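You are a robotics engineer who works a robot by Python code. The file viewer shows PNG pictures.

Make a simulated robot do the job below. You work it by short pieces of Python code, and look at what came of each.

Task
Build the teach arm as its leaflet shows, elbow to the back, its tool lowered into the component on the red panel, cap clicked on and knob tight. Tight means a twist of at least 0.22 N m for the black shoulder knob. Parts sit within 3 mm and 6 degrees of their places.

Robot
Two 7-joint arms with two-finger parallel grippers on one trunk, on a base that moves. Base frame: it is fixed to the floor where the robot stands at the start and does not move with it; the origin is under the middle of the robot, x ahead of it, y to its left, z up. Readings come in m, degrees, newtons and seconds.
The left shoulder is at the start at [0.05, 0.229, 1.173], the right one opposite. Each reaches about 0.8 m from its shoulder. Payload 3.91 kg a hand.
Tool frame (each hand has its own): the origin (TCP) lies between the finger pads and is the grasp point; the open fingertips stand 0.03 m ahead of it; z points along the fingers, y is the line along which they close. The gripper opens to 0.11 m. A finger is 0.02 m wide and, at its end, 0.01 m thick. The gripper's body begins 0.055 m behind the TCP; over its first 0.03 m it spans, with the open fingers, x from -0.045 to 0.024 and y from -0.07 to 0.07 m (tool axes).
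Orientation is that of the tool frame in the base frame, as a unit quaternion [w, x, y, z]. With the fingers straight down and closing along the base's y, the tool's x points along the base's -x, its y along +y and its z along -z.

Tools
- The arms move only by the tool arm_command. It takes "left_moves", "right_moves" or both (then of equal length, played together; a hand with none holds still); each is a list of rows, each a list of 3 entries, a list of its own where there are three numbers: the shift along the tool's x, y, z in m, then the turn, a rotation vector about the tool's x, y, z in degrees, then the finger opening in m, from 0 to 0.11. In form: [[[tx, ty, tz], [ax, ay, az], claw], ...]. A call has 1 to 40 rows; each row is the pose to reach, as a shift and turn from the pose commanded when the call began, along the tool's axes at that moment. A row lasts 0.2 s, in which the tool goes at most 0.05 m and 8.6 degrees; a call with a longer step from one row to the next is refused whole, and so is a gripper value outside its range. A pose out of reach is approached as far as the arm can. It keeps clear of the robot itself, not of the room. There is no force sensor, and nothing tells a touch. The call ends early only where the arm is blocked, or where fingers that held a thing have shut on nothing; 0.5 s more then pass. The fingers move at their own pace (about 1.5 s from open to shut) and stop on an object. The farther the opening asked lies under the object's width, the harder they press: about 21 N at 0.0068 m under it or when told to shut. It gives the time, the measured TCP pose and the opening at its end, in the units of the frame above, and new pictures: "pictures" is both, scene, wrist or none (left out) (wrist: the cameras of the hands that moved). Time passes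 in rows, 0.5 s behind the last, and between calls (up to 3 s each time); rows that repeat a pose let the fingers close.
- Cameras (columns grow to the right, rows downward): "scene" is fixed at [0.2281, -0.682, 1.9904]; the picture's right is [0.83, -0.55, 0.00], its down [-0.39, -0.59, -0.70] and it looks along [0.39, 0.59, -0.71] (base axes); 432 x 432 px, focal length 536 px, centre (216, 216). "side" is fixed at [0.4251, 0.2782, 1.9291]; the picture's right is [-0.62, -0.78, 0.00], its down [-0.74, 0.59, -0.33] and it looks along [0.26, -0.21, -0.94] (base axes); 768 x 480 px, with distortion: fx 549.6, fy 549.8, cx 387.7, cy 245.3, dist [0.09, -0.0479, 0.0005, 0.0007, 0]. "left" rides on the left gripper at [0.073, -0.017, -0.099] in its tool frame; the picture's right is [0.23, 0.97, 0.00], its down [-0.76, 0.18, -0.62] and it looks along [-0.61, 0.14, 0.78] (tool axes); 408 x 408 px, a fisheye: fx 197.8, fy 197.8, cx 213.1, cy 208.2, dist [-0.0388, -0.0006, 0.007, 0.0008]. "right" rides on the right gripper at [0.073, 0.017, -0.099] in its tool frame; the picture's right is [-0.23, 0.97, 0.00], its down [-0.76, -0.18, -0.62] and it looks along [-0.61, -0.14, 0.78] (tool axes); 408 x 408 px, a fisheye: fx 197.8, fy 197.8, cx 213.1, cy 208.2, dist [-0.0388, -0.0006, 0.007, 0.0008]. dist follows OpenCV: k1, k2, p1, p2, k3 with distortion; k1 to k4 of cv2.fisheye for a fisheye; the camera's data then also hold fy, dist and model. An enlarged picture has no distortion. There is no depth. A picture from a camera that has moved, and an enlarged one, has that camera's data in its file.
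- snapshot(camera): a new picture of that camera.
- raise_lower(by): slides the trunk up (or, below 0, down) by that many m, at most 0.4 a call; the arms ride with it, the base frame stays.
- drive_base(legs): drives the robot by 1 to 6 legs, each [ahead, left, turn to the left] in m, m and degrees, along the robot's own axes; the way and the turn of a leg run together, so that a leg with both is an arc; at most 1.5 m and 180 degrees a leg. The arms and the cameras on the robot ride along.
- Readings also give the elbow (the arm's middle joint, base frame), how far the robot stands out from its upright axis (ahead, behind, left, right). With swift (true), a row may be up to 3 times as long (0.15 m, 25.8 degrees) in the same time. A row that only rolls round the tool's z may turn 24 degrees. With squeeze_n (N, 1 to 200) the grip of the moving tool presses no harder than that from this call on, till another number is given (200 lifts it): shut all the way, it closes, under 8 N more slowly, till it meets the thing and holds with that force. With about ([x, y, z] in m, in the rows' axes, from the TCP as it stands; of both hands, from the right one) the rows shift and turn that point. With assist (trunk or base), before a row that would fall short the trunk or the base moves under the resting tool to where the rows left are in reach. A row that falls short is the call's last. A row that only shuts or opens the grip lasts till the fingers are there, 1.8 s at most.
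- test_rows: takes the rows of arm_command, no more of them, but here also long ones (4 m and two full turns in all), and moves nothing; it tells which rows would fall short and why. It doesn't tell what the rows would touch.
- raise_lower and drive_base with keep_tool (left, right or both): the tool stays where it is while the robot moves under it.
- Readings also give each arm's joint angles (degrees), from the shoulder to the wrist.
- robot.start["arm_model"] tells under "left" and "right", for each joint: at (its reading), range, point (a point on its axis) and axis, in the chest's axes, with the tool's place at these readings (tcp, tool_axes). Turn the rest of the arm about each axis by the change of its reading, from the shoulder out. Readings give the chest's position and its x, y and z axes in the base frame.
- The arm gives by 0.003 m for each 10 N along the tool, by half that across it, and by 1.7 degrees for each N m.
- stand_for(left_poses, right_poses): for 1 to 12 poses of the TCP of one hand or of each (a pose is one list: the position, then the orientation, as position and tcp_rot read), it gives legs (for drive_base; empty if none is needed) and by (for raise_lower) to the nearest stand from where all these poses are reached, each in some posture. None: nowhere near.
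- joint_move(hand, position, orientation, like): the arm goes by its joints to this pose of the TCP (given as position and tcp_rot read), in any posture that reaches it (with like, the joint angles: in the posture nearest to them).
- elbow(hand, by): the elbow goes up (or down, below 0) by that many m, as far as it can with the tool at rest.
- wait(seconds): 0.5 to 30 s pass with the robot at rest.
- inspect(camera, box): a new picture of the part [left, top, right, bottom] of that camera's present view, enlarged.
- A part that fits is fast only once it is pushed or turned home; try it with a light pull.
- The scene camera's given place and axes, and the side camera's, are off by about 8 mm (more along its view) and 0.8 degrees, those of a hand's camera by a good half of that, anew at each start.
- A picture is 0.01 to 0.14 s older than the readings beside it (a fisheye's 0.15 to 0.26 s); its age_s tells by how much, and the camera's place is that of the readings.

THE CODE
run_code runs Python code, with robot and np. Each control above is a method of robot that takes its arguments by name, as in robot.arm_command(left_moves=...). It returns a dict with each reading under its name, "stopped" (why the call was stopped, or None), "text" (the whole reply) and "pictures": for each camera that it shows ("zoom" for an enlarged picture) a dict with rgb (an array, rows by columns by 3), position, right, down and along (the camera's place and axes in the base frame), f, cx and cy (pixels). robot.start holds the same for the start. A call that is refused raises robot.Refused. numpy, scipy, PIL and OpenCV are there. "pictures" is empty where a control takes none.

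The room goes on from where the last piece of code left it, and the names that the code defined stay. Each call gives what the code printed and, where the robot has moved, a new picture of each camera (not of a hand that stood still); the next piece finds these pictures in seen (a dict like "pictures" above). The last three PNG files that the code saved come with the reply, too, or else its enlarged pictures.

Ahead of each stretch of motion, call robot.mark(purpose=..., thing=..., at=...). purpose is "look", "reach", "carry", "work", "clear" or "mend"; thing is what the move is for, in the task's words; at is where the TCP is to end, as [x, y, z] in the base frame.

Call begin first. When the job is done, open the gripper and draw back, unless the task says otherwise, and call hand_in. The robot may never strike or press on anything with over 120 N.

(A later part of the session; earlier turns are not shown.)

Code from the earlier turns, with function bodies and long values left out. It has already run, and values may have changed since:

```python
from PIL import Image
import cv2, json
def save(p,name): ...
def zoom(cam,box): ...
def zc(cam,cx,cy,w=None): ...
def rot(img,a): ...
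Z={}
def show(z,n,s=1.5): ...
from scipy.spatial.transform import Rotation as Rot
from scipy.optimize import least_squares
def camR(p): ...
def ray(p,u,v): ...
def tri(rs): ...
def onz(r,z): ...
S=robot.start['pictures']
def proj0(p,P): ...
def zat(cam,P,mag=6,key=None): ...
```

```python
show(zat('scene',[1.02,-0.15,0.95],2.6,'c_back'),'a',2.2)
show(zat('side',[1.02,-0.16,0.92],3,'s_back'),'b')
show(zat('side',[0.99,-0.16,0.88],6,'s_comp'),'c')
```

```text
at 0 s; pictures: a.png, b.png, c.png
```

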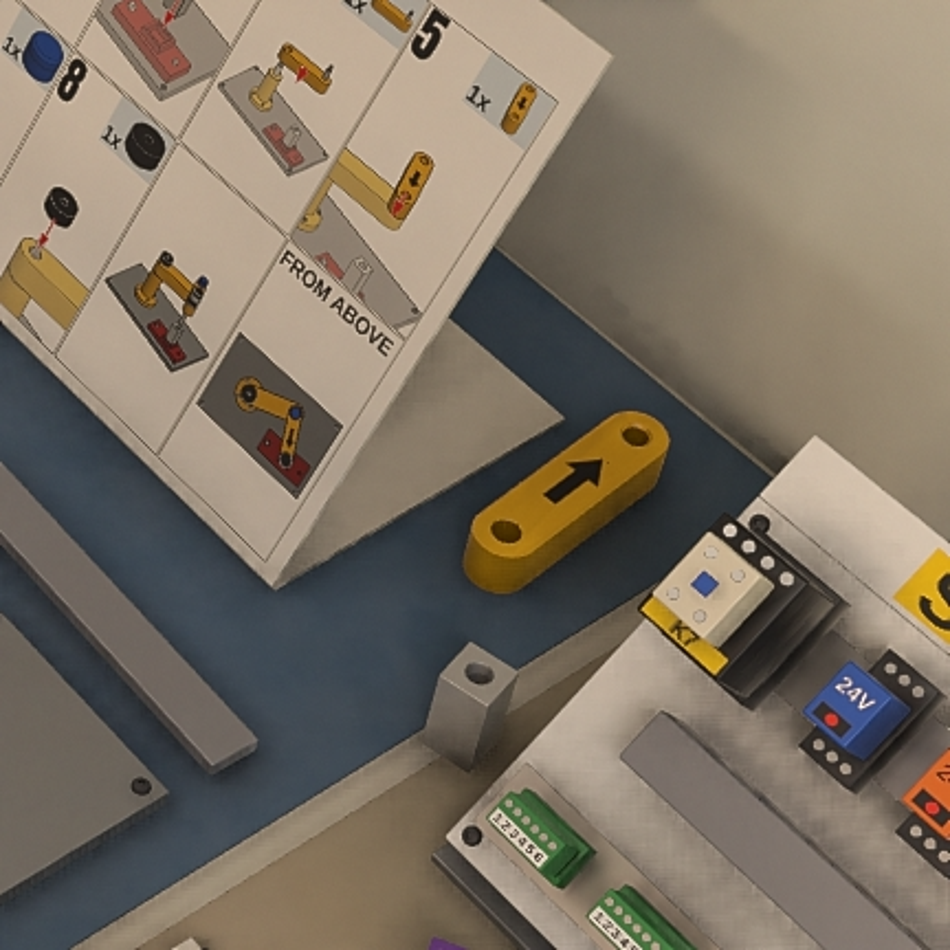

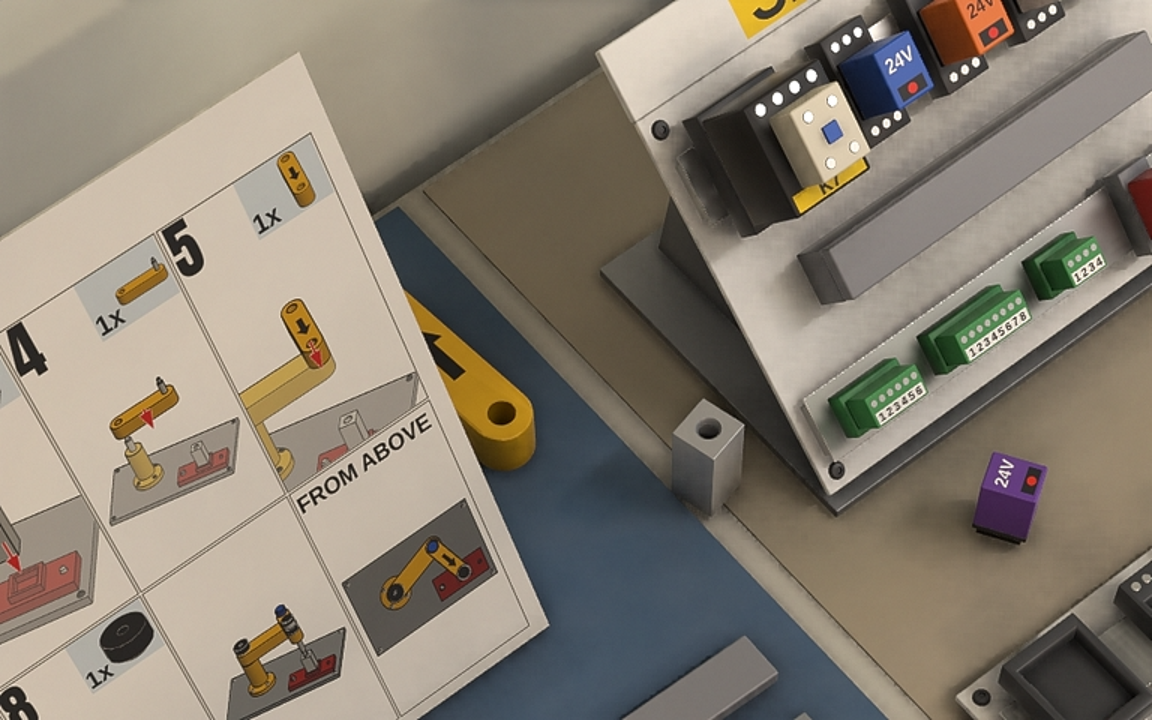

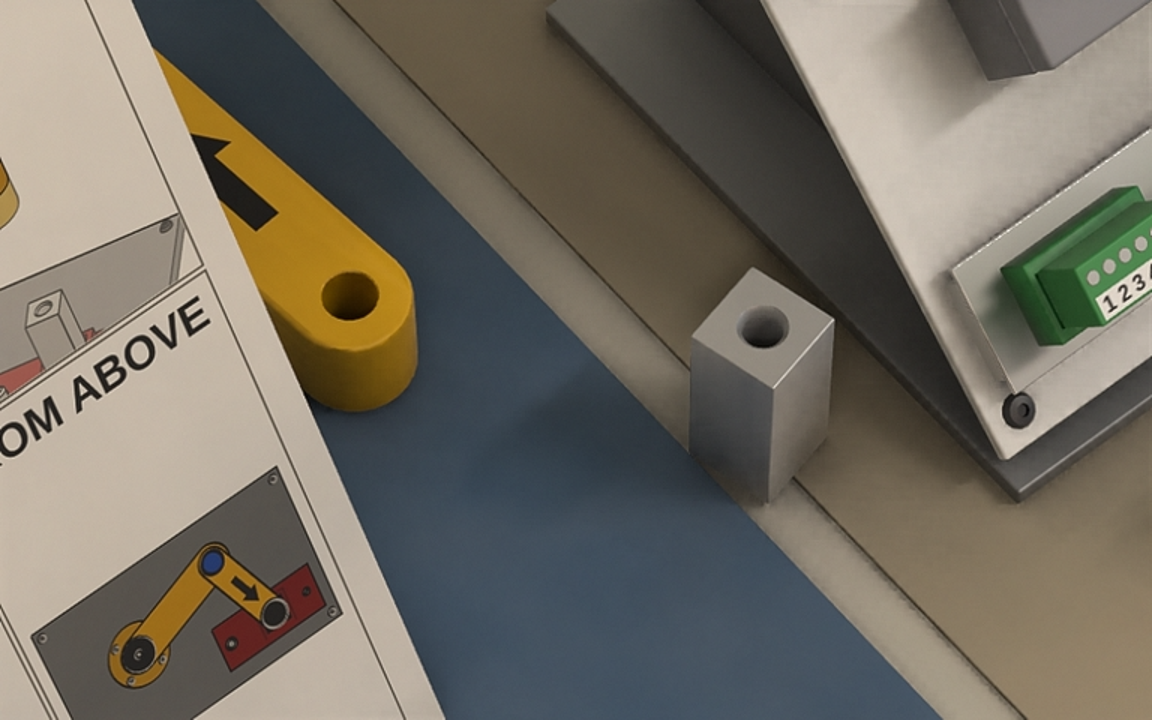

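```python
OBS=[]  # (key,name,u,v,sigma px)
def ob(key,s,sig=1.0,**pts):
    for n,(u,v) in pts.items():
        OBS[:]=[o for o in OBS if not(o[0]==key and o[1]==n)]
        OBS.append((key,n,u/s,v/s,sig))
ob('s_all',1.5,scFL=(566,426),scBR=(682,136),uh=(572,522),knob=(398,468),cap=(454,564),tooltop=(271,354))
ob('c_all',2,scFL=(239,446),scBR=(701,626),uh=(95,427),knob=(211,267),cap=(78,320),tooltop=(320,60))
ob('s_panel',1.5,pL=(419,486),pS=(726.5,230),pFL=(452,610),pFR=(845,278),pBR=(690,114),pBL=(299,439),kFL=(595,440),kFR=(719,337),kBR=(609,214),kBL=(483,318))
ob('c_panel',2,pL=(298.5,272),pS=(546,592),pFL=(164,290),pFR=(476,702),pBR=(688,574),pBL=(370,175),kFL=(311,408),kFR=(411,541),kBR=(565,452),kBL=(466,322))
ob('s_pins',1.5,pinL=(381,464),pinS=(688.5,225),scFR=(834,324),plFR=(885,332))
ob('c_pins',2,pinL=(288,205.5),pinS=(551,520),scFR=(450.5,709),plFR=(442,767))
ob('s_col',1.5,sh=(564,223),scBL=(101.5,405),f1=(459,406),f2=(566,531),f3=(700,429),plBL=(51,404))
ob('c_col',2,sh=(437,223),scBL=(506,251),f2=(313,560),f3=(412,674),f4=(556,597),plBL=(514,217))
ob('r0',2.5,pL=(458.5,291.5),pS=(225.5,343),scFR=(138,492),scBR=(210.5,723),pinL=(396,530),pinS=(189.5,568),f2=(650,532),f3=(561,548),pBL=(497,339),pBR=(208,401))
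ob('l0',2.5,pL=(487.5,351.5),pS=(311.5,321),scFR=(269,405),scBR=(377,585),pinL=(461,493),knob=(930,589),cap=(965,484),comp=(334,720))
ob('s_comp',1.5,comp=(763,327),fe=(350,296),cFL=(773,387),cFR=(835,320),cBR=(753,267),cBL=(692,335))
ob('c_r',2,comp=(319.5,619.5),fe=(372,351),cFL=(245,624),cFR=(336,681),cBR=(393,615),cBL=(303,560))
ob('c_back',2.2,2,lfTR=(612,56),lfBR=(276,589),rkT=(813,436),rkB=(447,835),rs1=(472,835),rs2=(760,523),k7=(705,584),scBR=(141,786))
ob('s_back',1.5,2,lfTR=(299,53),lfBR=(549,625),rkT=(599,52),rkB=(829,494),rs1=(837,470),rs2=(660,130),k7=(833,132))
CAL={c:np.zeros(6) for c in('scene','side','left','right')}
PT={}; SHOT={}
def shotid(p): return (p['cam'],)+tuple(np.round(p['position'],5))
def campose(p,cal=None,sh=None):
    c=(cal or CAL)[p['cam']]; R=camR(p); U,_,Vt=np.linalg.svd(R); R=U@Vt
    o=np.array(p['position'],float)+R@c[:3]; R=R@Rot.from_rotvec(c[3:]).as_matrix()
    s=(SHOT if sh is None else sh).get(shotid(p))
    if s is not None:
        o=o+s[:3]; R=Rot.from_rotvec(s[3:]).as_matrix()@R
    return o,R
def fix(p,cal=None,sh=None):
    o,R=campose(p,cal,sh); q=dict(p); q.update(position=o,right=R[:,0],down=R[:,1],along=R[:,2]); return q
def proj(p,P): return proj0(fix(p),np.array(P,float))
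def rayc(k,u,v,s=1): return ray(fix(Z[k]),u/s,v/s)
LEVEL=[['scFL','scFR','scBL','scBR'],['pL','pS','pFL','pFR','pBL','pBR'],['f1','f2','f3','f4'],['pinL','pinS'],['plFR','plBL'],['kFL','kFR','kBL','kBR']]
EXTRA=[]
def BA(verbose=True):
    names=sorted({o[1] for o in OBS if len({shotid(Z[q[0]]) for q in OBS if q[1]==o[1]})>1})
    obs=[o for o in OBS if o[1] in names]
    for n in names:
        if n not in PT: PT[n]=tri([rayc(o[0],o[2],o[3]) for o in obs if o[1]==n])[0]
    cams=list(CAL); shots=sorted({shotid(Z[o[0]]) for o in obs if Z[o[0]]['cam'] in('left','right')})
    x0=np.r_[np.concatenate([CAL[c] for c in cams]),np.concatenate([SHOT.get(s,np.zeros(6)) for s in shots]),np.concatenate([PT[n] for n in names])]
    keys=sorted({o[0] for o in obs}); by={k:[o for o in obs if o[0]==k] for k in keys}
    def un(x):
        cal={c:x[6*i:6*i+6] for i,c in enumerate(cams)}; b=6*len(cams)
        sh={s:x[b+6*i:b+6*i+6] for i,s in enumerate(shots)}; b+=6*len(shots)
        return cal,sh,{n:x[b+3*i:b+3*i+3] for i,n in enumerate(names)}
    def f(x,det=False):
        cal,sh,pt=un(x); r=[];D=[]
        for k in keys:
            uv=proj0(fix(Z[k],cal,sh),np.array([pt[o[1]] for o in by[k]]))
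            e=(uv-np.array([o[2:4] for o in by[k]]))/np.array([[o[4]] for o in by[k]]); r.append(e.ravel())
            if det: D+=[(k,o[1],ee.round(1)) for o,ee in zip(by[k],e) if np.abs(ee).max()>2]
        if det: return D
        for c in cams:
            r.append(cal[c]/(np.r_[.005,.005,.008,[.008]*3] if c in('scene','side') else np.r_[.003,.003,.004,[.005]*3]))
        for s in shots: r.append(sh[s]/np.r_[[.0004]*3,[.001]*3])
        for L in LEVEL:
            zz=np.array([pt[n][2] for n in L if n in pt])
            if len(zz): r.append((zz-zz.mean())/.0003)
        for e in EXTRA: r.append(np.ravel(e(cal,sh,pt)))
        return np.concatenate(r)
    s=least_squares(f,x0,x_scale=1e-3,loss='soft_l1',f_scale=2)
    cal,sh,pt=un(s.x); CAL.update(cal); SHOT.update(sh); PT.update(pt)
    C=np.sqrt(np.diag(np.linalg.inv(s.jac.T@s.jac))); ca,_,ps=un(C)
    if verbose:
        print('cost',s.cost,len(s.fun),'outl',f(s.x,True))
        for c in cams: print(c,(CAL[c][:3]*1e3).round(1),np.degrees(CAL[c][3:]).round(2),'+-',(ca[c][:3]*1e3).round(1),np.degrees(ca[c][3:]).round(2))
    return ps
ps=BA()
for n in PT: print(n,PT[n],(ps[n]*1e3).round(1))
show(zat('right',[0.41,-0.078,1.16],1.3,'r0g'),'a',2.5)
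```

```text
cost 12.32535409210497 246 outl []
scene [ 3.1 -0.9 -5.6] [ 0.05 -0.06  0.22] +- [4.  3.5 6.5] [0.13 0.19 0.19]
side [-0.1  1.6 -0.7] [-0.05 -0.07  0.15] +- [4.  3.5 4.5] [0.19 0.23 0.19]
left [-2.8  0.4 -3. ] [-0.18 -0.27  0.07] +- [2.9 2.4 3.4] [0.24 0.24 0.2 ]
right [ 3.4 -2.2  2.1] [ 0.08  0.2  -0.08] +- [2.8 2.6 3.2] [0.24 0.25 0.21]
cBL [ 0.9663 -0.1764  0.8968] [5.2 3.6 4.6]
cBR [ 0.972  -0.2001  0.8973] [5.3 3.7 4.6]
cFL [ 0.9425 -0.1824  0.8965] [5.1 3.6 4.6]
cFR [ 0.948  -0.2063  0.8967] [5.1 3.7 4.6]
cap [0.614  0.3014 0.8606] [3.9 3.3 5.3]
comp [ 0.9573 -0.1913  0.8968] [5.2 3.6 4.6]
f2 [0.7189 0.0836 0.8703] [4.  2.9 4.6]
f3 [0.7192 0.0447 0.8703] [3.9 2.9 4.6]
fe [ 1.0411 -0.1273  0.8734] [5.8 3.7 4.8]
k7 [ 0.972  -0.2699  1.0324] [5.3 4.  4.5]
kBL [ 0.6034 -0.0244  0.8672] [3.4 2.8 4.6]
kBR [ 0.6039 -0.0625  0.8672] [3.4 2.9 4.6]
kFL [ 0.566  -0.025   0.8673] [3.3 2.8 4.6]
kFR [ 0.5667 -0.0627  0.8672] [3.3 2.9 4.6]
knob [0.7147 0.2895 0.8658] [4.3 3.4 5.2]
lfBR [ 0.9437 -0.08    0.8484] [5.6 3.6 5.8]
lfTR [ 1.0923 -0.0775  1.1099] [5.9 3.7 4.3]
pBL [0.6091 0.0238 0.8586] [3.5 2.8 4.6]
pBR [ 0.6119 -0.0958  0.8587] [3.5 3.  4.6]
pFL [0.5578 0.0228 0.8586] [3.3 2.8 4.6]
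pFR [ 0.5605 -0.0968  0.8587] [3.3 2.9 4.6]
pL [0.5838 0.0103 0.8587] [3.4 2.8 4.6]
pS [ 0.5857 -0.0835  0.8587] [3.4 2.9 4.6]
pinL [ 0.6895 -0.0269  0.8746] [3.8 2.9 4.6]
pinS [ 0.6903 -0.1206  0.8745] [3.8 3.1 4.6]
plBL [0.8219 0.1545 0.8558] [4.6 3.1 4.7]
plFR [ 0.646  -0.1456  0.8557] [3.7 3.1 4.7]
rkB [ 0.9093 -0.2308  0.8597] [5.3 3.9 5.6]
rkT [ 1.0876 -0.229   1.0096] [6.1 4.1 4.7]
rs1 [ 0.9142 -0.2395  0.8666] [5.3 4.  5.5]
rs2 [ 1.0541 -0.2381  0.9826] [5.9 4.1 4.9]
scBL [0.8136 0.1456 0.8576] [4.5 3.1 4.7]
scBR [ 0.8157 -0.1358  0.8576] [4.6 3.4 4.7]
scFL [0.6512 0.1441 0.8576] [3.8 3.1 4.7]
scFR [ 0.6544 -0.1368  0.8576] [3.7 3.1 4.7]
sh [0.7387 0.0645 0.9882] [3.8 2.8 3.9]
tooltop [0.8268 0.3153 0.9878] [4.7 3.6 4.8]
uh [0.5741 0.1963 0.8773] [3.6 3.1 5.2]
at 0 s; pictures: a.png
```

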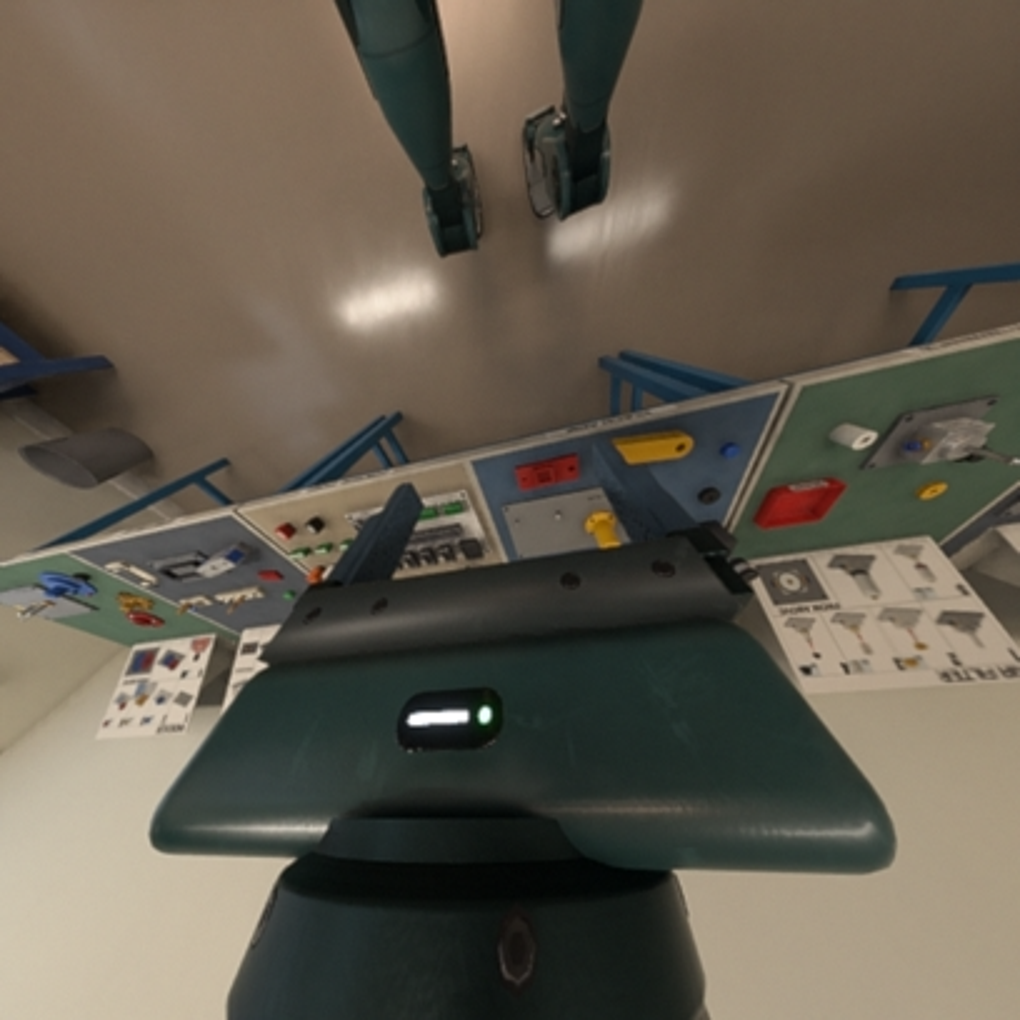

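```python
show(zat('side',[0.40,-0.078,1.27],2.6,'s_gr'),'a')
show(zat('scene',[0.42,0.333,1.22],4,'c_gl'),'b',2.2)
show(zat('side',[0.42,0.333,1.2],4,'s_gl'),'c')
def Q(R): 
    q=Rot.from_matrix(R).as_quat(); return [float(q[3]),float(q[0]),float(q[1]),float(q[2])]
def Rq(q): return Rot.from_quat([q[1],q[2],q[3],q[0]]).as_matrix()
def Rz(a): return Rot.from_euler('z',a,degrees=True).as_matrix()
def Ry(a): return Rot.from_euler('y',a,degrees=True).as_matrix()
def Rx(a): return Rot.from_euler('x',a,degrees=True).as_matrix()
RD=np.diag([-1.,1,-1])
def ori(yaw,pitch=0,roll=0):
    # fingers down, leaned forward by pitch toward heading yaw; roll about the fingers (as a yaw when upright)
    return Rz(yaw)@Ry(-pitch)@Rz(roll)@RD
print(robot.stand_for(right_poses=[[1.09,-0.12,0.885]+Q(ori(7))])['text'])
print(robot.stand_for(right_poses=[[1.02,-0.12,0.885]+Q(ori(7))])['text'])
print(robot.stand_for(right_poses=[[0.957,-0.19,0.90]+Q(ori(-76))])['text'])
print(robot.stand_for(right_poses=[[0.957,-0.19,0.90]+Q(ori(-76)),[0.585,-0.04,0.88]+Q(ori(-90))])['text'])
```

```text
legs: [[0.375, -0.15, 0.0], [0.0, 0.0, 90.0]]
by: -0.2
legs: [[0.3, -0.075, 0.0], [0.0, 0.0, 60.0]]
by: -0.1
legs: [[0.3, 0.0, 0.0], [0.0, 0.0, 30.0]]
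by: -0.1
legs: [[0.3, -0.075, 0.0], [0.0, 0.0, 30.0]]
by: 0.0
at 0 s; pictures: scene, side, a.png, b.png, c.png
```

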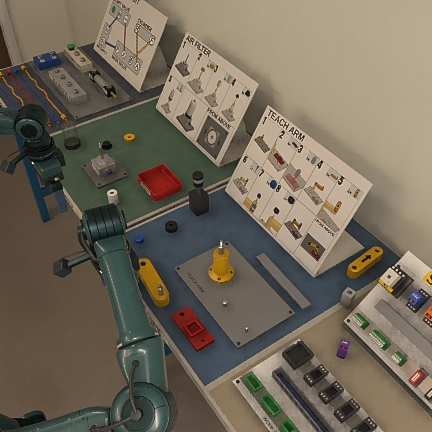

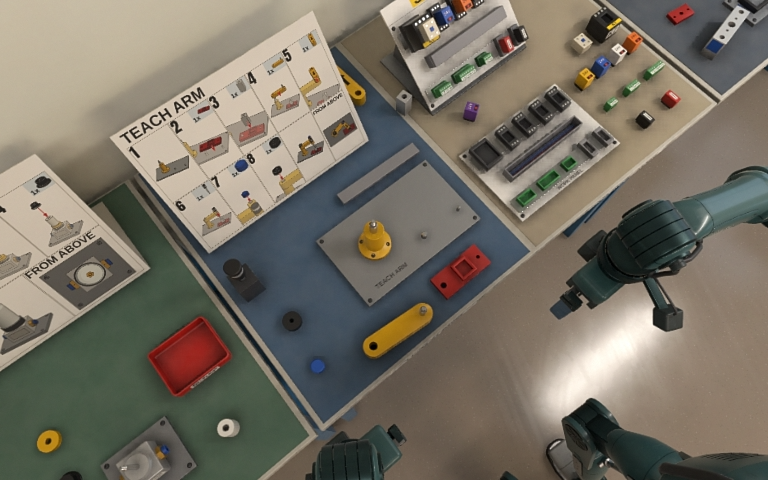

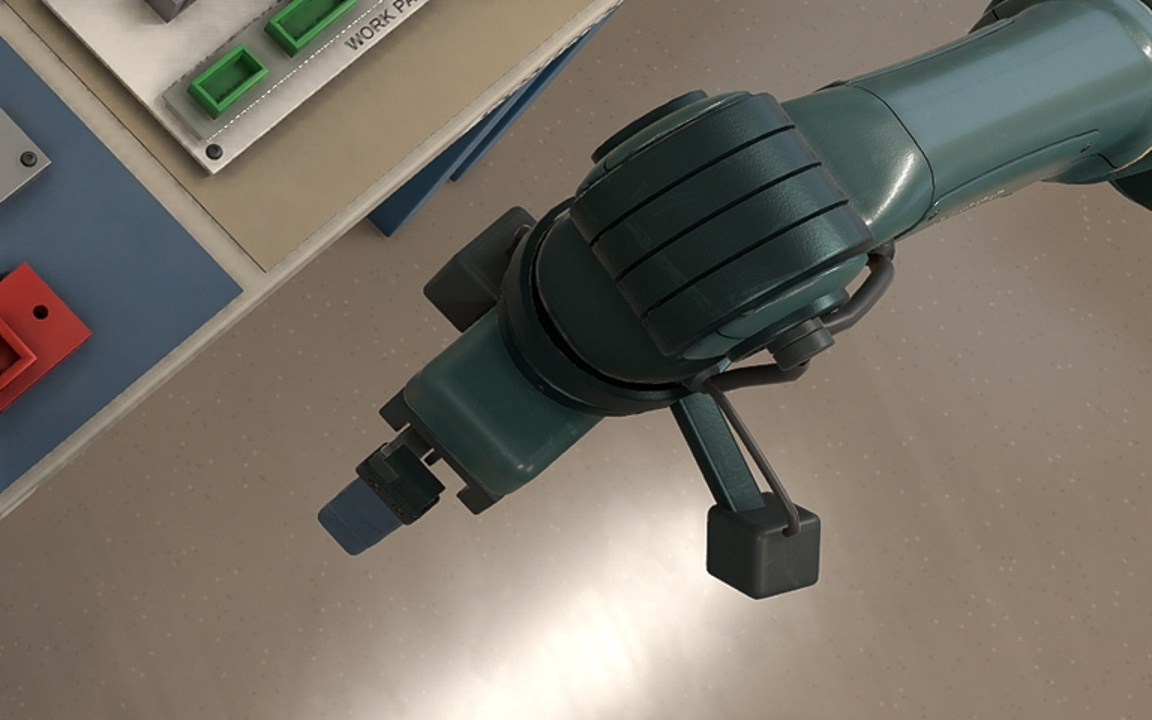

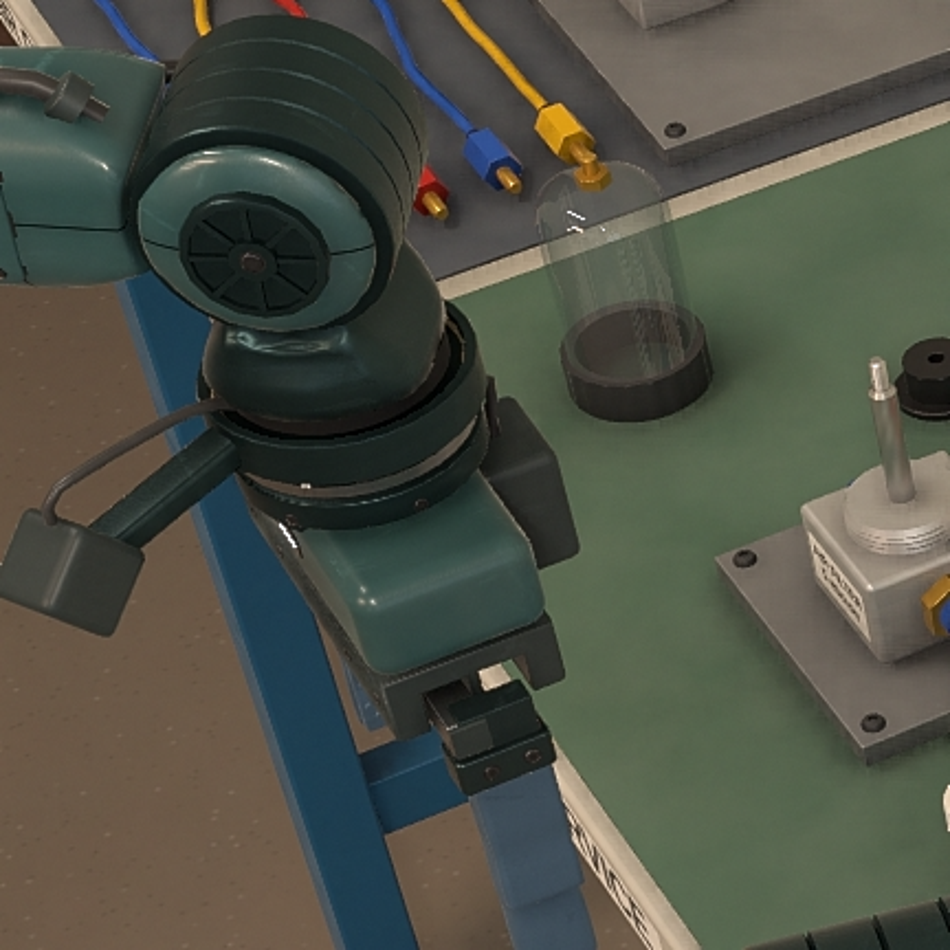

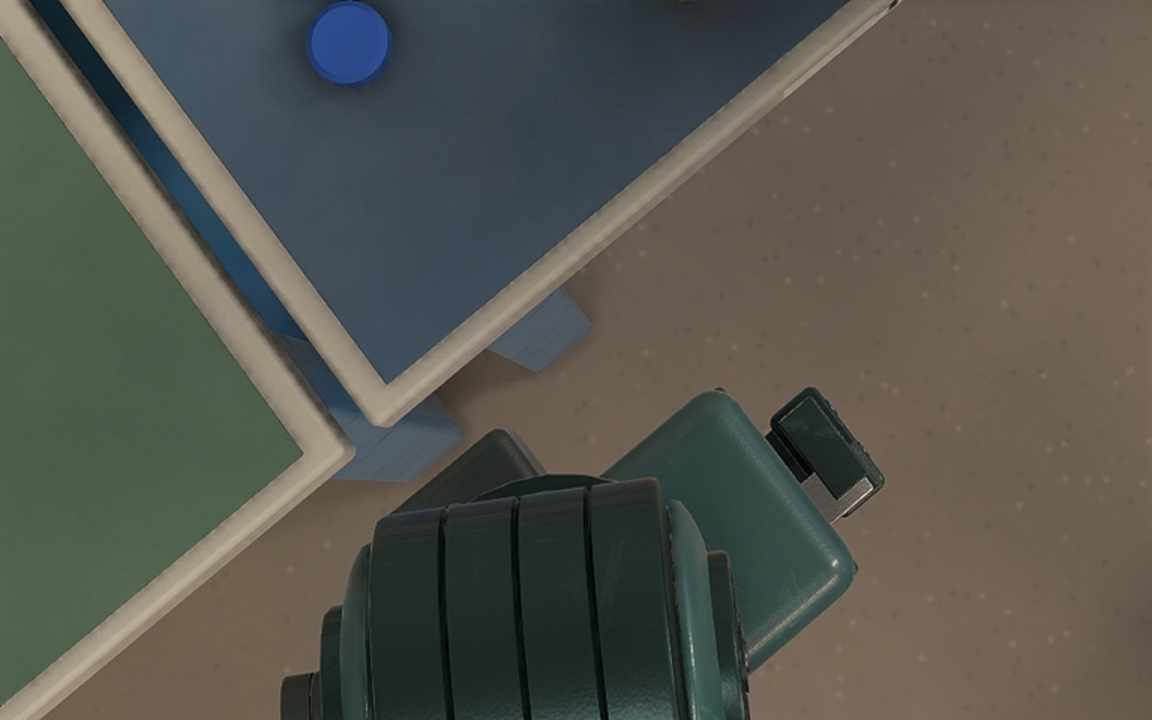

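```python
def tile(zs,n,s=1.0):
    ims=[Image.fromarray(z['rgb'] if isinstance(z,dict) else z) for z in zs]
    ims=[im.resize((int(im.width*s),int(im.height*s)),Image.BICUBIC) for im in ims]
    W=sum(i.width for i in ims);H=max(i.height for i in ims); o=Image.new('RGB',(W,H)); x=0
    for i in ims: o.paste(i,(x,0)); x+=i.width
    o.save(n+'.png')
show(zat('side',[0.578,0.13,0.88],6,'s_up'),'a')
show(zat('scene',[0.578,0.13,0.88],6,'c_up'),'b',2)
show(zat('scene',[0.80,0.31,0.91],6,'c_tool'),'c',2)
```

```text
at 0 s; pictures: a.png, b.png, c.png
```

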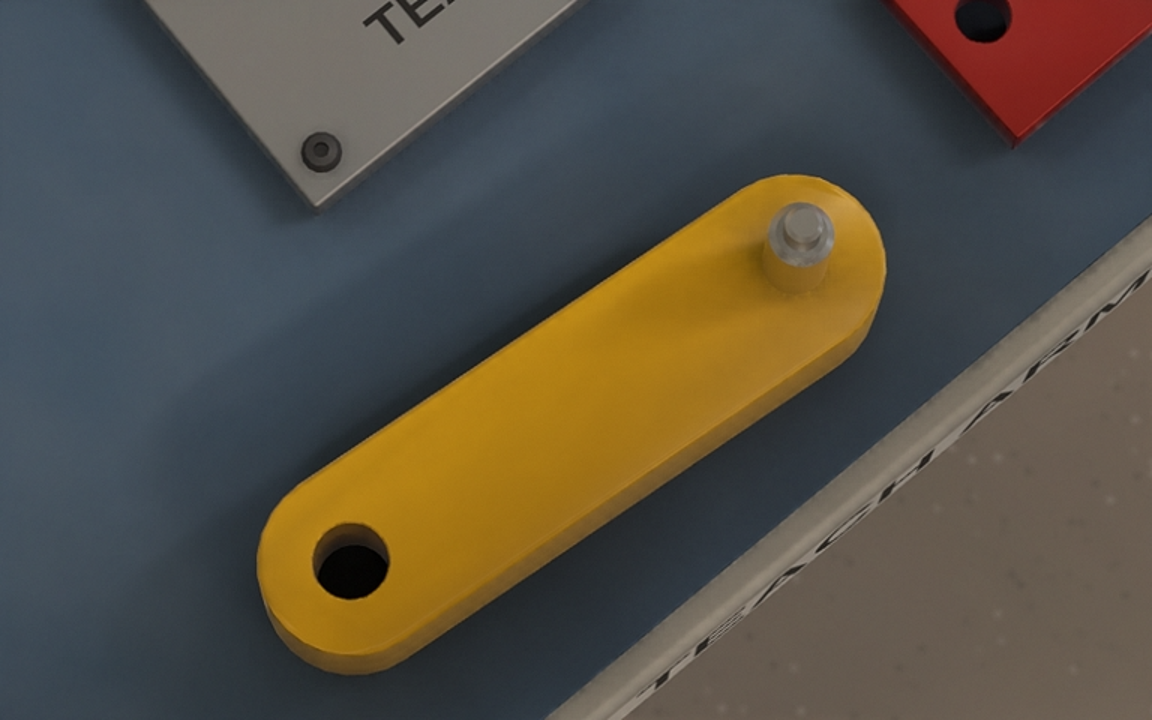

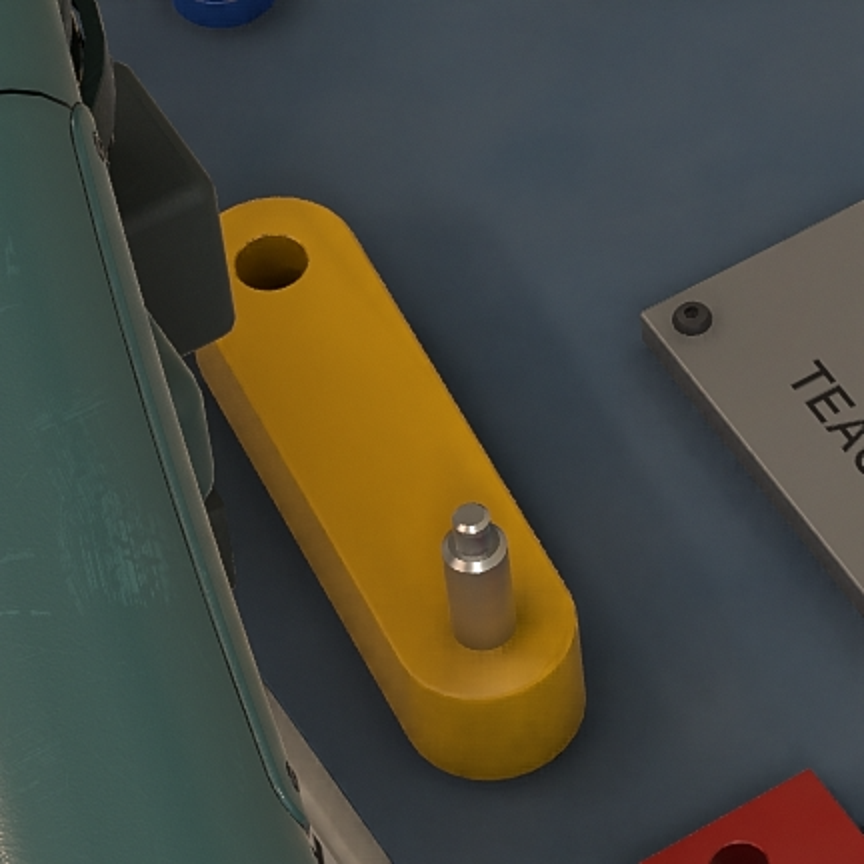

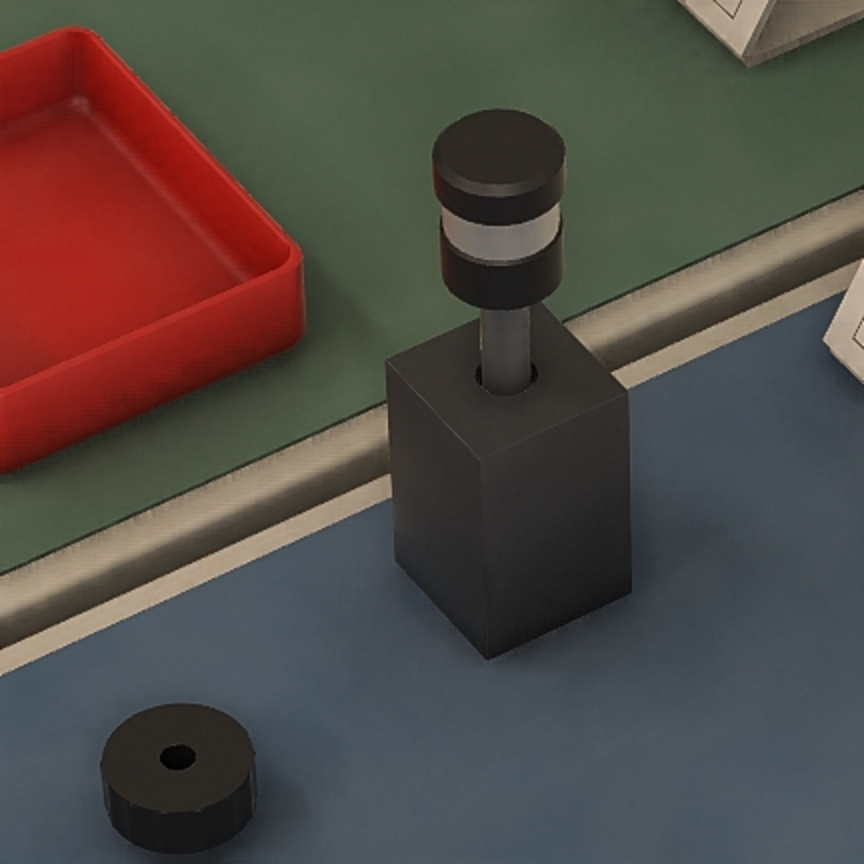

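```python
show(zat('side',[0.79,0.30,0.92],5.5,'s_tool'),'a')
show(zat('scene',[0.665,0.295,0.86],6,'c_kc'),'b',2)
show(zat('side',[0.665,0.295,0.86],6,'s_kc'),'c')
```

```text
at 0 s; pictures: a.png, b.png, c.png
```

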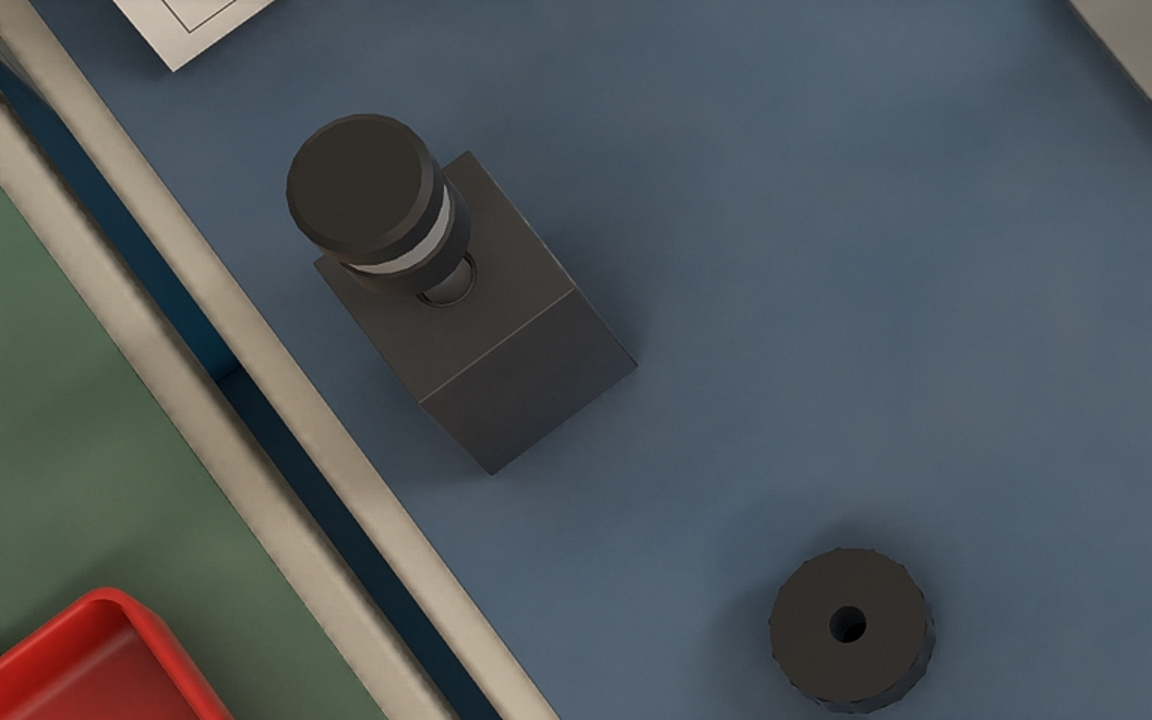

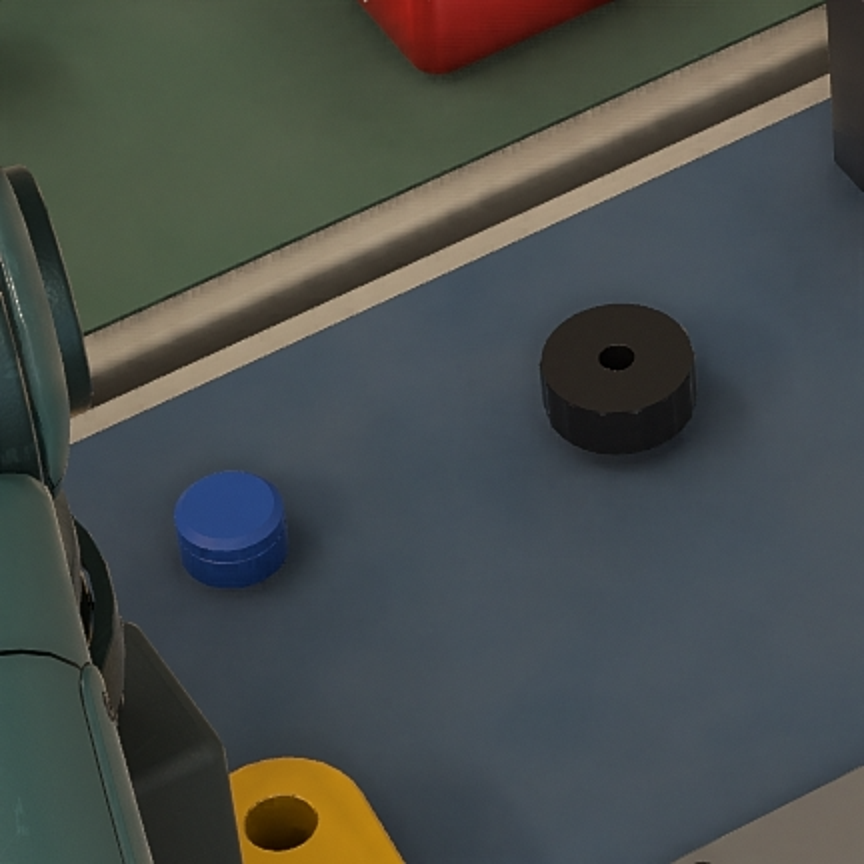

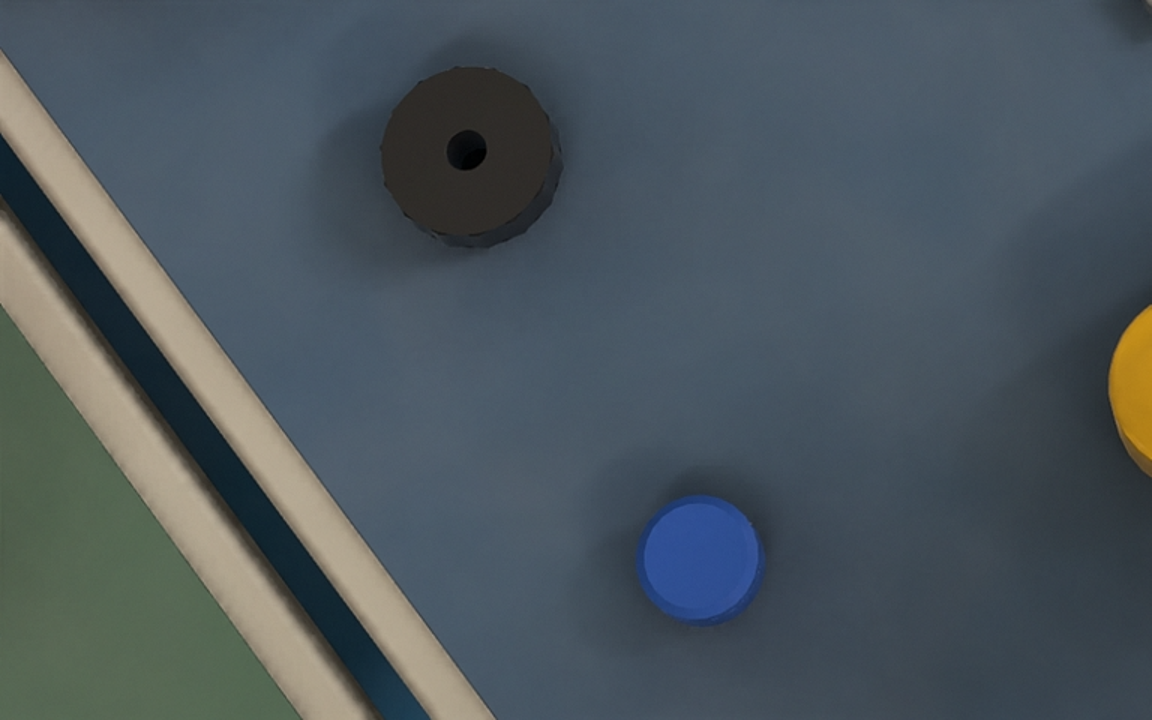

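```python
OBS[:]=[o for o in OBS if not(o[0] in('s_all','c_all') and o[1]!='scBR')]
ob('s_up',1.5,scFL=(321.5,151),uh=(351.5,561),ep=(803,222),plFL=(316,207))
ob('c_up',2,scFL=(692,317),uh=(272,262),ep=(471,515),plFL=(641,314))
ob('c_tool',2,tooltop=(499,146),hFL=(386,360),hFR=(481,460),hBR=(628,391),hFRb=(488,660))
ob('s_tool',1.5,tooltop=(357,178),hFL=(418,404),hFR=(575,288),hBR=(469,150),hFRb=(638,366))
ob('c_kc',2,knob=(616.5,357),cap=(229,505))
ob('s_kc',1.5,knob=(466.5,150),cap=(701,557))
LEVEL[4].append('plFL')
ps=BA()
for n in ['uh','ep','tooltop','hFL','hFR','hBR','hFRb','knob','cap','sh','fe','comp','plFL']: print(n,PT[n])
def onaxis(r,xy):
    o,d=r; t=((np.array(xy[:2])-o[:2])@d[:2])/(d[:2]@d[:2]); return o+t*d
def dist(k,s,z,a,b): return np.linalg.norm(onz(rayc(k,*a,s),z)-onz(rayc(k,*b,s),z))
ft=onz(rayc('c_r',616.5,168,2),PT['fe'][2]); print('ft',ft,np.linalg.norm(ft-PT['fe']),np.degrees(np.arctan2(*(ft-PT['fe'])[1::-1])))
print('L1',np.linalg.norm((PT['uh']-PT['ep'])[:2]))
print('col top',onaxis(rayc('c_col',436,365,2),PT['sh']),'axle top',onaxis(rayc('c_col',437,276,2),PT['sh']))
print('elbow axle top',onaxis(rayc('c_up',475,541,2),PT['ep']),'base',onaxis(rayc('c_up',484,625,2),PT['ep']))
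print('uh d',dist('s_up',1.5,.877,(313,561),(390,561)),'axle d',dist('c_col',2,.97,(400,283),(474,283)),'thread',dist('c_col',2,.985,(418,230),(456,230)))
print('epin d',dist('c_up',2,.90,(442,548),(508,548)),'fe d',dist('s_comp',1.5,.873,(321,296),(379,296)),'ft d',dist('c_r',2,.873,(591,171),(641,171)),dist('c_r',2,.873,(586,168),(647,168)),'comp hole',dist('c_r',2,.897,(297,619),(343,619)),dist('c_r',2,.897,(291,619),(348,619)))
print('pinL',dist('s_pins',1.5,.872,(354,468),(407,468)),'hole',dist('s_panel',1.5,.858,(390,486),(448,486)),'pinS',dist('s_pins',1.5,.872,(672,229),(704,229)),dist('s_panel',1.5,.858,(708,230),(745,230)))
print('knob',dist('s_kc',1.5,.866,(381,150),(552,150)),'cap',dist('s_kc',1.5,.86,(637,558),(765,558)),'tool',dist('c_tool',2,.985,(432,155),(566,155)),dist('c_tool',2,.925,(481,340),(531,340)))
print('up w',dist('c_up',2,.877,(405,650),(579,620)),'fore w',dist('c_r',2,.873,(320,318),(428,390)))
print('wall',onz(rayc('c_back',498,247,2.2),.848),onz(rayc('c_back',775,470,2.2),.848),'leaflet foot',onz(rayc('c_back',564,417,2.2),.85),'table edge',onz(rayc('s_gl',383,425,1.5),.847),onz(rayc('s_all',910,325,1.5),.847),'lfBL',onz(rayc('s_tool',174,71,1.5),.849))
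print('bar',[onz(rayc('s_all',u,v,1.5),.86) for u,v in[(495,202),(509,219),(670,109),(655,90)]])
def tcp_of(r,h): return np.array(r[h+'_position'],float),Rq(r[h+'_tcp_rot'])
p,R=tcp_of(robot.start,'right')
tile([zat('right',p+R@[0,-.058,.02],4,'r0fa'),zat('right',p+R@[0,.058,.02],4,'r0fb')],'a',1.5)
p,R=tcp_of(robot.start,'left')
tile([zat('left',p+R@[0,-.058,.02],4,'l0fa'),zat('left',p+R@[0,.058,.02],4,'l0fb')],'b',1.5)
```

```text
cost 13.423015862781163 271 outl []
scene [ 3.7 -1.1 -5.8] [ 0.03 -0.09  0.2 ] +- [4.  3.4 6.5] [0.13 0.18 0.18]
side [-0.7  2.7 -0.3] [-0.   -0.02  0.14] +- [3.8 3.3 4.4] [0.17 0.21 0.18]
left [-3.1  0.5 -3.1] [-0.19 -0.28  0.11] +- [2.9 2.4 3.3] [0.24 0.24 0.2 ]
right [ 3.2 -2.3  1.9] [ 0.08  0.18 -0.09] +- [2.8 2.6 3.1] [0.24 0.25 0.21]
uh [0.5737 0.1964 0.8768]
ep [0.5646 0.0824 0.9147]
tooltop [0.8262 0.3142 0.9901]
hFL [0.8042 0.3359 0.9152]
hFR [0.8045 0.2923 0.9154]
hBR [0.8475 0.2927 0.9158]
hFRb [0.8042 0.2922 0.8463]
knob [0.714  0.2891 0.8663]
cap [0.6133 0.301  0.863 ]
sh [0.7384 0.0644 0.9881]
fe [ 1.0406 -0.1275  0.8737]
comp [ 0.9568 -0.1915  0.8971]
plFL [0.6428 0.1527 0.8559]
ft [ 1.135  -0.1181  0.8737] 0.09486242176354862 5.723955283132111
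L1 0.11438383826763972
col top [0.7384 0.0644 0.9425] axle top [0.7385 0.0643 0.9713]
elbow axle top [0.5645 0.0824 0.9056] base [0.5642 0.0825 0.8762]
uh d 0.016283305102656118 axle d 0.015720267453382425 thread 0.00801639512223147
epin d 0.013981648435826978 fe d 0.014492760518827667 ft d 0.012777786005324256 0.015596381329403409 comp hole 0.010738804063083716 0.013306789403380453
pinL 0.012079777400945563 hole 0.012959609837942115 pinS 0.007420104749642842 0.008416308656179391
knob 0.03698282680927314 cap 0.027084781994708675 tool 0.03206676117722121 0.012296598965666818
up w 0.03744685958646518 fore w 0.032322802506855826
wall [1.1901 0.0284 0.848 ] [ 1.1953 -0.159   0.848 ] leaflet foot [ 1.1326 -0.0779  0.85  ] table edge [0.5153 0.3623 0.847 ] [ 0.5232 -0.1809  0.847 ] lfBL [0.9391 0.3396 0.849 ]
bar [array([0.8749, 0.0577, 0.86  ]), array([0.8514, 0.058 , 0.86  ]), array([ 0.8461, -0.1455,  0.86  ]), array([ 0.8729, -0.1476,  0.86  ])]
at 0 s; pictures: a.png, b.png
```

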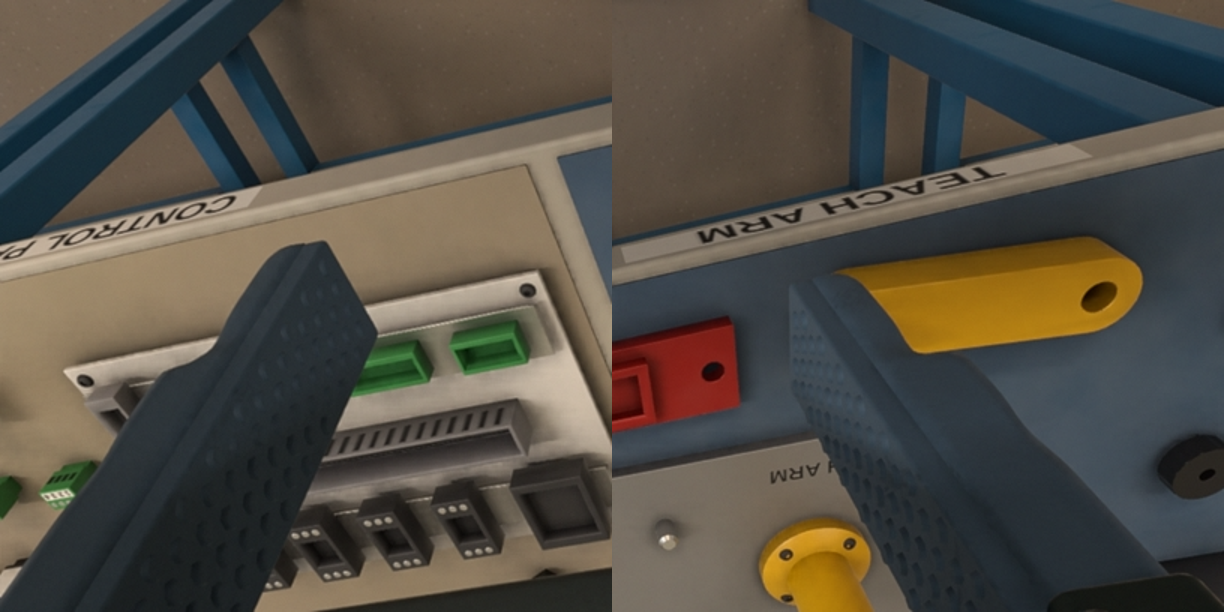

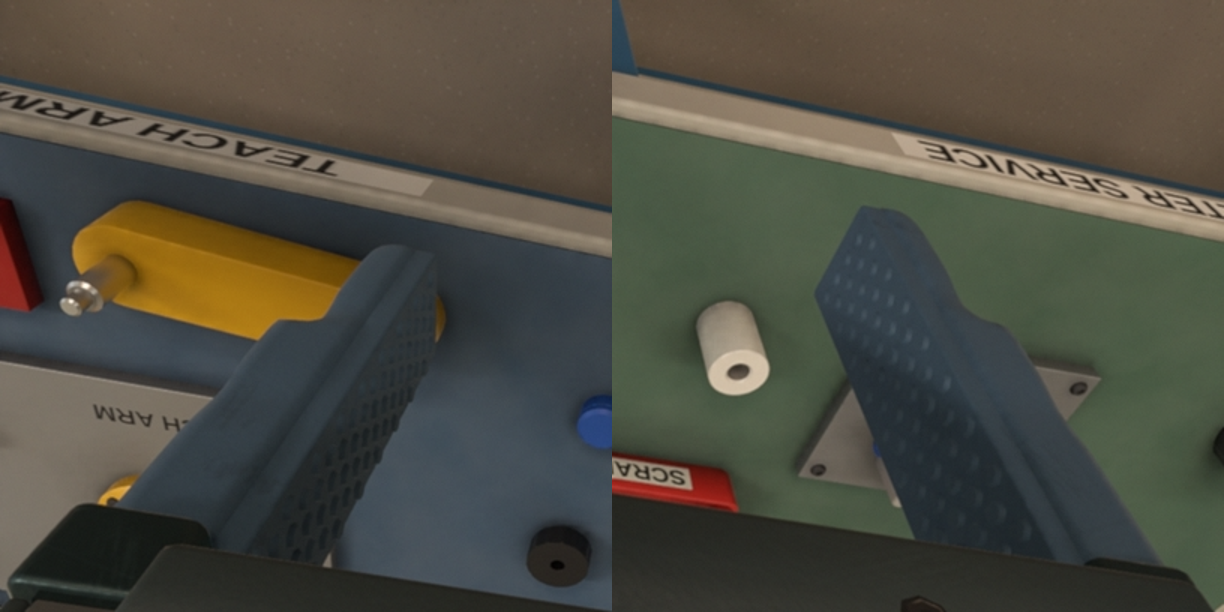

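```python
for h in('left','right'):
    print(h,robot.start[h+'_position'],robot.start[h+'_tcp_rot'],robot.start[h+'_joint angles'])
    p,R=tcp_of(robot.start,h)
    for k in [h[0]+'0',h[0]+'0fa',h[0]+'0fb']:
        print(k,Z[k]['position'],R.T@(Z[k]['position']-p),(R.T@camR(Z[k])).T.ravel())
    for k,sg in[(h[0]+'0fa',-1),(h[0]+'0fb',1)]:
        print(k,proj0(Z[k],np.array([p+R@[x,sg*.055,.03] for x in(.01,-.01)])).ravel()*1.5,proj(Z[k],np.array([p+R@[x,sg*.055,.03] for x in(.01,-.01)])).ravel()*1.5)
r=robot.snapshot(camera='left'); print(r['text']); print(r.keys())
AM=robot.start['arm_model']
def fk(h,q):
    m=AM[h]; R=np.eye(3); t=np.zeros(3); pts=[];axs=[]
    for i in range(7):
        p=R@np.array(m['point'][i])+t; a=R@np.array(m['axis'][i]); a/=np.linalg.norm(a)
        pts.append(p);axs.append(a)
        Ri=cv2.Rodrigues(a*np.radians(q[i]-m['at'][i]))[0]
        R=Ri@R; t=Ri@(t-p)+p
    return R@np.array(m['tcp'])+t,R@np.array(m['tool_axes']).T,np.array(pts),np.array(axs)
for h in('left','right'):
    p,R,pts,axs=fk(h,[0,0,0,0,0,0,0]); print(h,p,R,pts,axs,sep='\n')
```

```text
left [0.4245, 0.333, 1.1336] [0.0, -0.001, 1.0, 0.0] [-29.0, 126.3, 36.9, 101.7, 121.0, -85.9, 30.9]
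l0 [0.3491 0.3148 1.2313] [ 0.0754 -0.018  -0.0977] [ 0.2269  0.974  -0.0002 -0.7617  0.1773 -0.6232 -0.607   0.1415  0.782 ]
l0fa [0.3491 0.3148 1.2313] [ 0.0754 -0.018  -0.0977] [ 0.2269  0.974  -0.0002 -0.7617  0.1773 -0.6232 -0.607   0.1415  0.782 ]
l0fb [0.3491 0.3148 1.2313] [ 0.0754 -0.018  -0.0977] [ 0.2269  0.974  -0.0002 -0.7617  0.1773 -0.6232 -0.607   0.1415  0.782 ]
l0fa [406.9614 260.8395 407.3015 368.6981] [437.9179 260.8768 436.4143 366.2492]
l0fb [252.3095 219.6676 199.5898 315.8585] [269.6195 214.5788 216.9054 309.3364]
right [0.4089, -0.0779, 1.1766] [0.0, 0.0, 1.0, 0.0] [102.4, 24.5, -69.5, 96.7, -74.5, 113.6, -102.4]
r0 [ 0.3366 -0.0607  1.2761] [ 0.0723  0.0172 -0.0995] [-0.228   0.9737 -0.0008 -0.7628 -0.1792 -0.6213 -0.6051 -0.141   0.7836]
r0fa [ 0.3366 -0.0607  1.2761] [ 0.0723  0.0172 -0.0995] [-0.228   0.9737 -0.0008 -0.7628 -0.1792 -0.6213 -0.6051 -0.141   0.7836]
r0fb [ 0.3366 -0.0607  1.2761] [ 0.0723  0.0172 -0.0995] [-0.228   0.9737 -0.0008 -0.7628 -0.1792 -0.6213 -0.6051 -0.141   0.7836]
r0fa [360.7287 224.2967 413.386  321.8039] [332.4023 237.7854 387.5078 335.6995]
r0fb [202.8303 267.5668 202.5831 376.1549] [184.0639 280.6736 185.0213 389.5944]
taken
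dict_keys(['stopped', 'text', 'taken', 'pictures'])
left
[ 0.05    0.2291 -0.8   ]
[[-1.     -0.      0.0001]
 [-0.      1.      0.    ]
 [-0.0001  0.     -1.    ]]
[[ 0.05    0.1646  0.    ]
 [ 0.05    0.229   0.    ]
 [ 0.05    0.229  -0.093 ]
 [ 0.07    0.229  -0.31  ]
 [ 0.05    0.229  -0.406 ]
 [ 0.05    0.229  -0.61  ]
 [ 0.0499  0.2291 -0.665 ]]
[[ 0.     -1.      0.    ]
 [ 1.      0.      0.0001]
 [-0.0001 -0.      1.    ]
 [-0.     -1.     -0.    ]
 [ 0.     -0.      1.    ]
 [ 0.0001 -1.      0.    ]
 [-0.0001 -0.      1.    ]]
right
[ 0.0499 -0.2291 -0.8   ]
[[-1.     -0.0001  0.0002]
 [-0.0001  1.     -0.    ]
 [-0.0002 -0.     -1.    ]]
[[ 0.05   -0.1646  0.    ]
 [ 0.05   -0.229   0.    ]
 [ 0.05   -0.229  -0.093 ]
 [ 0.0699 -0.229  -0.31  ]
 [ 0.0499 -0.2291 -0.406 ]
 [ 0.0499 -0.2291 -0.61  ]
 [ 0.0498 -0.2291 -0.665 ]]
[[ 0.     -1.      0.    ]
 [-1.      0.     -0.0001]
 [ 0.     -0.     -1.    ]
 [ 0.0001 -1.      0.    ]
 [ 0.0001 -0.0001 -1.    ]
 [ 0.0001 -1.      0.    ]
 [ 0.0002 -0.     -1.    ]]
at 0 s; pictures: none, as the robot has not moved
```

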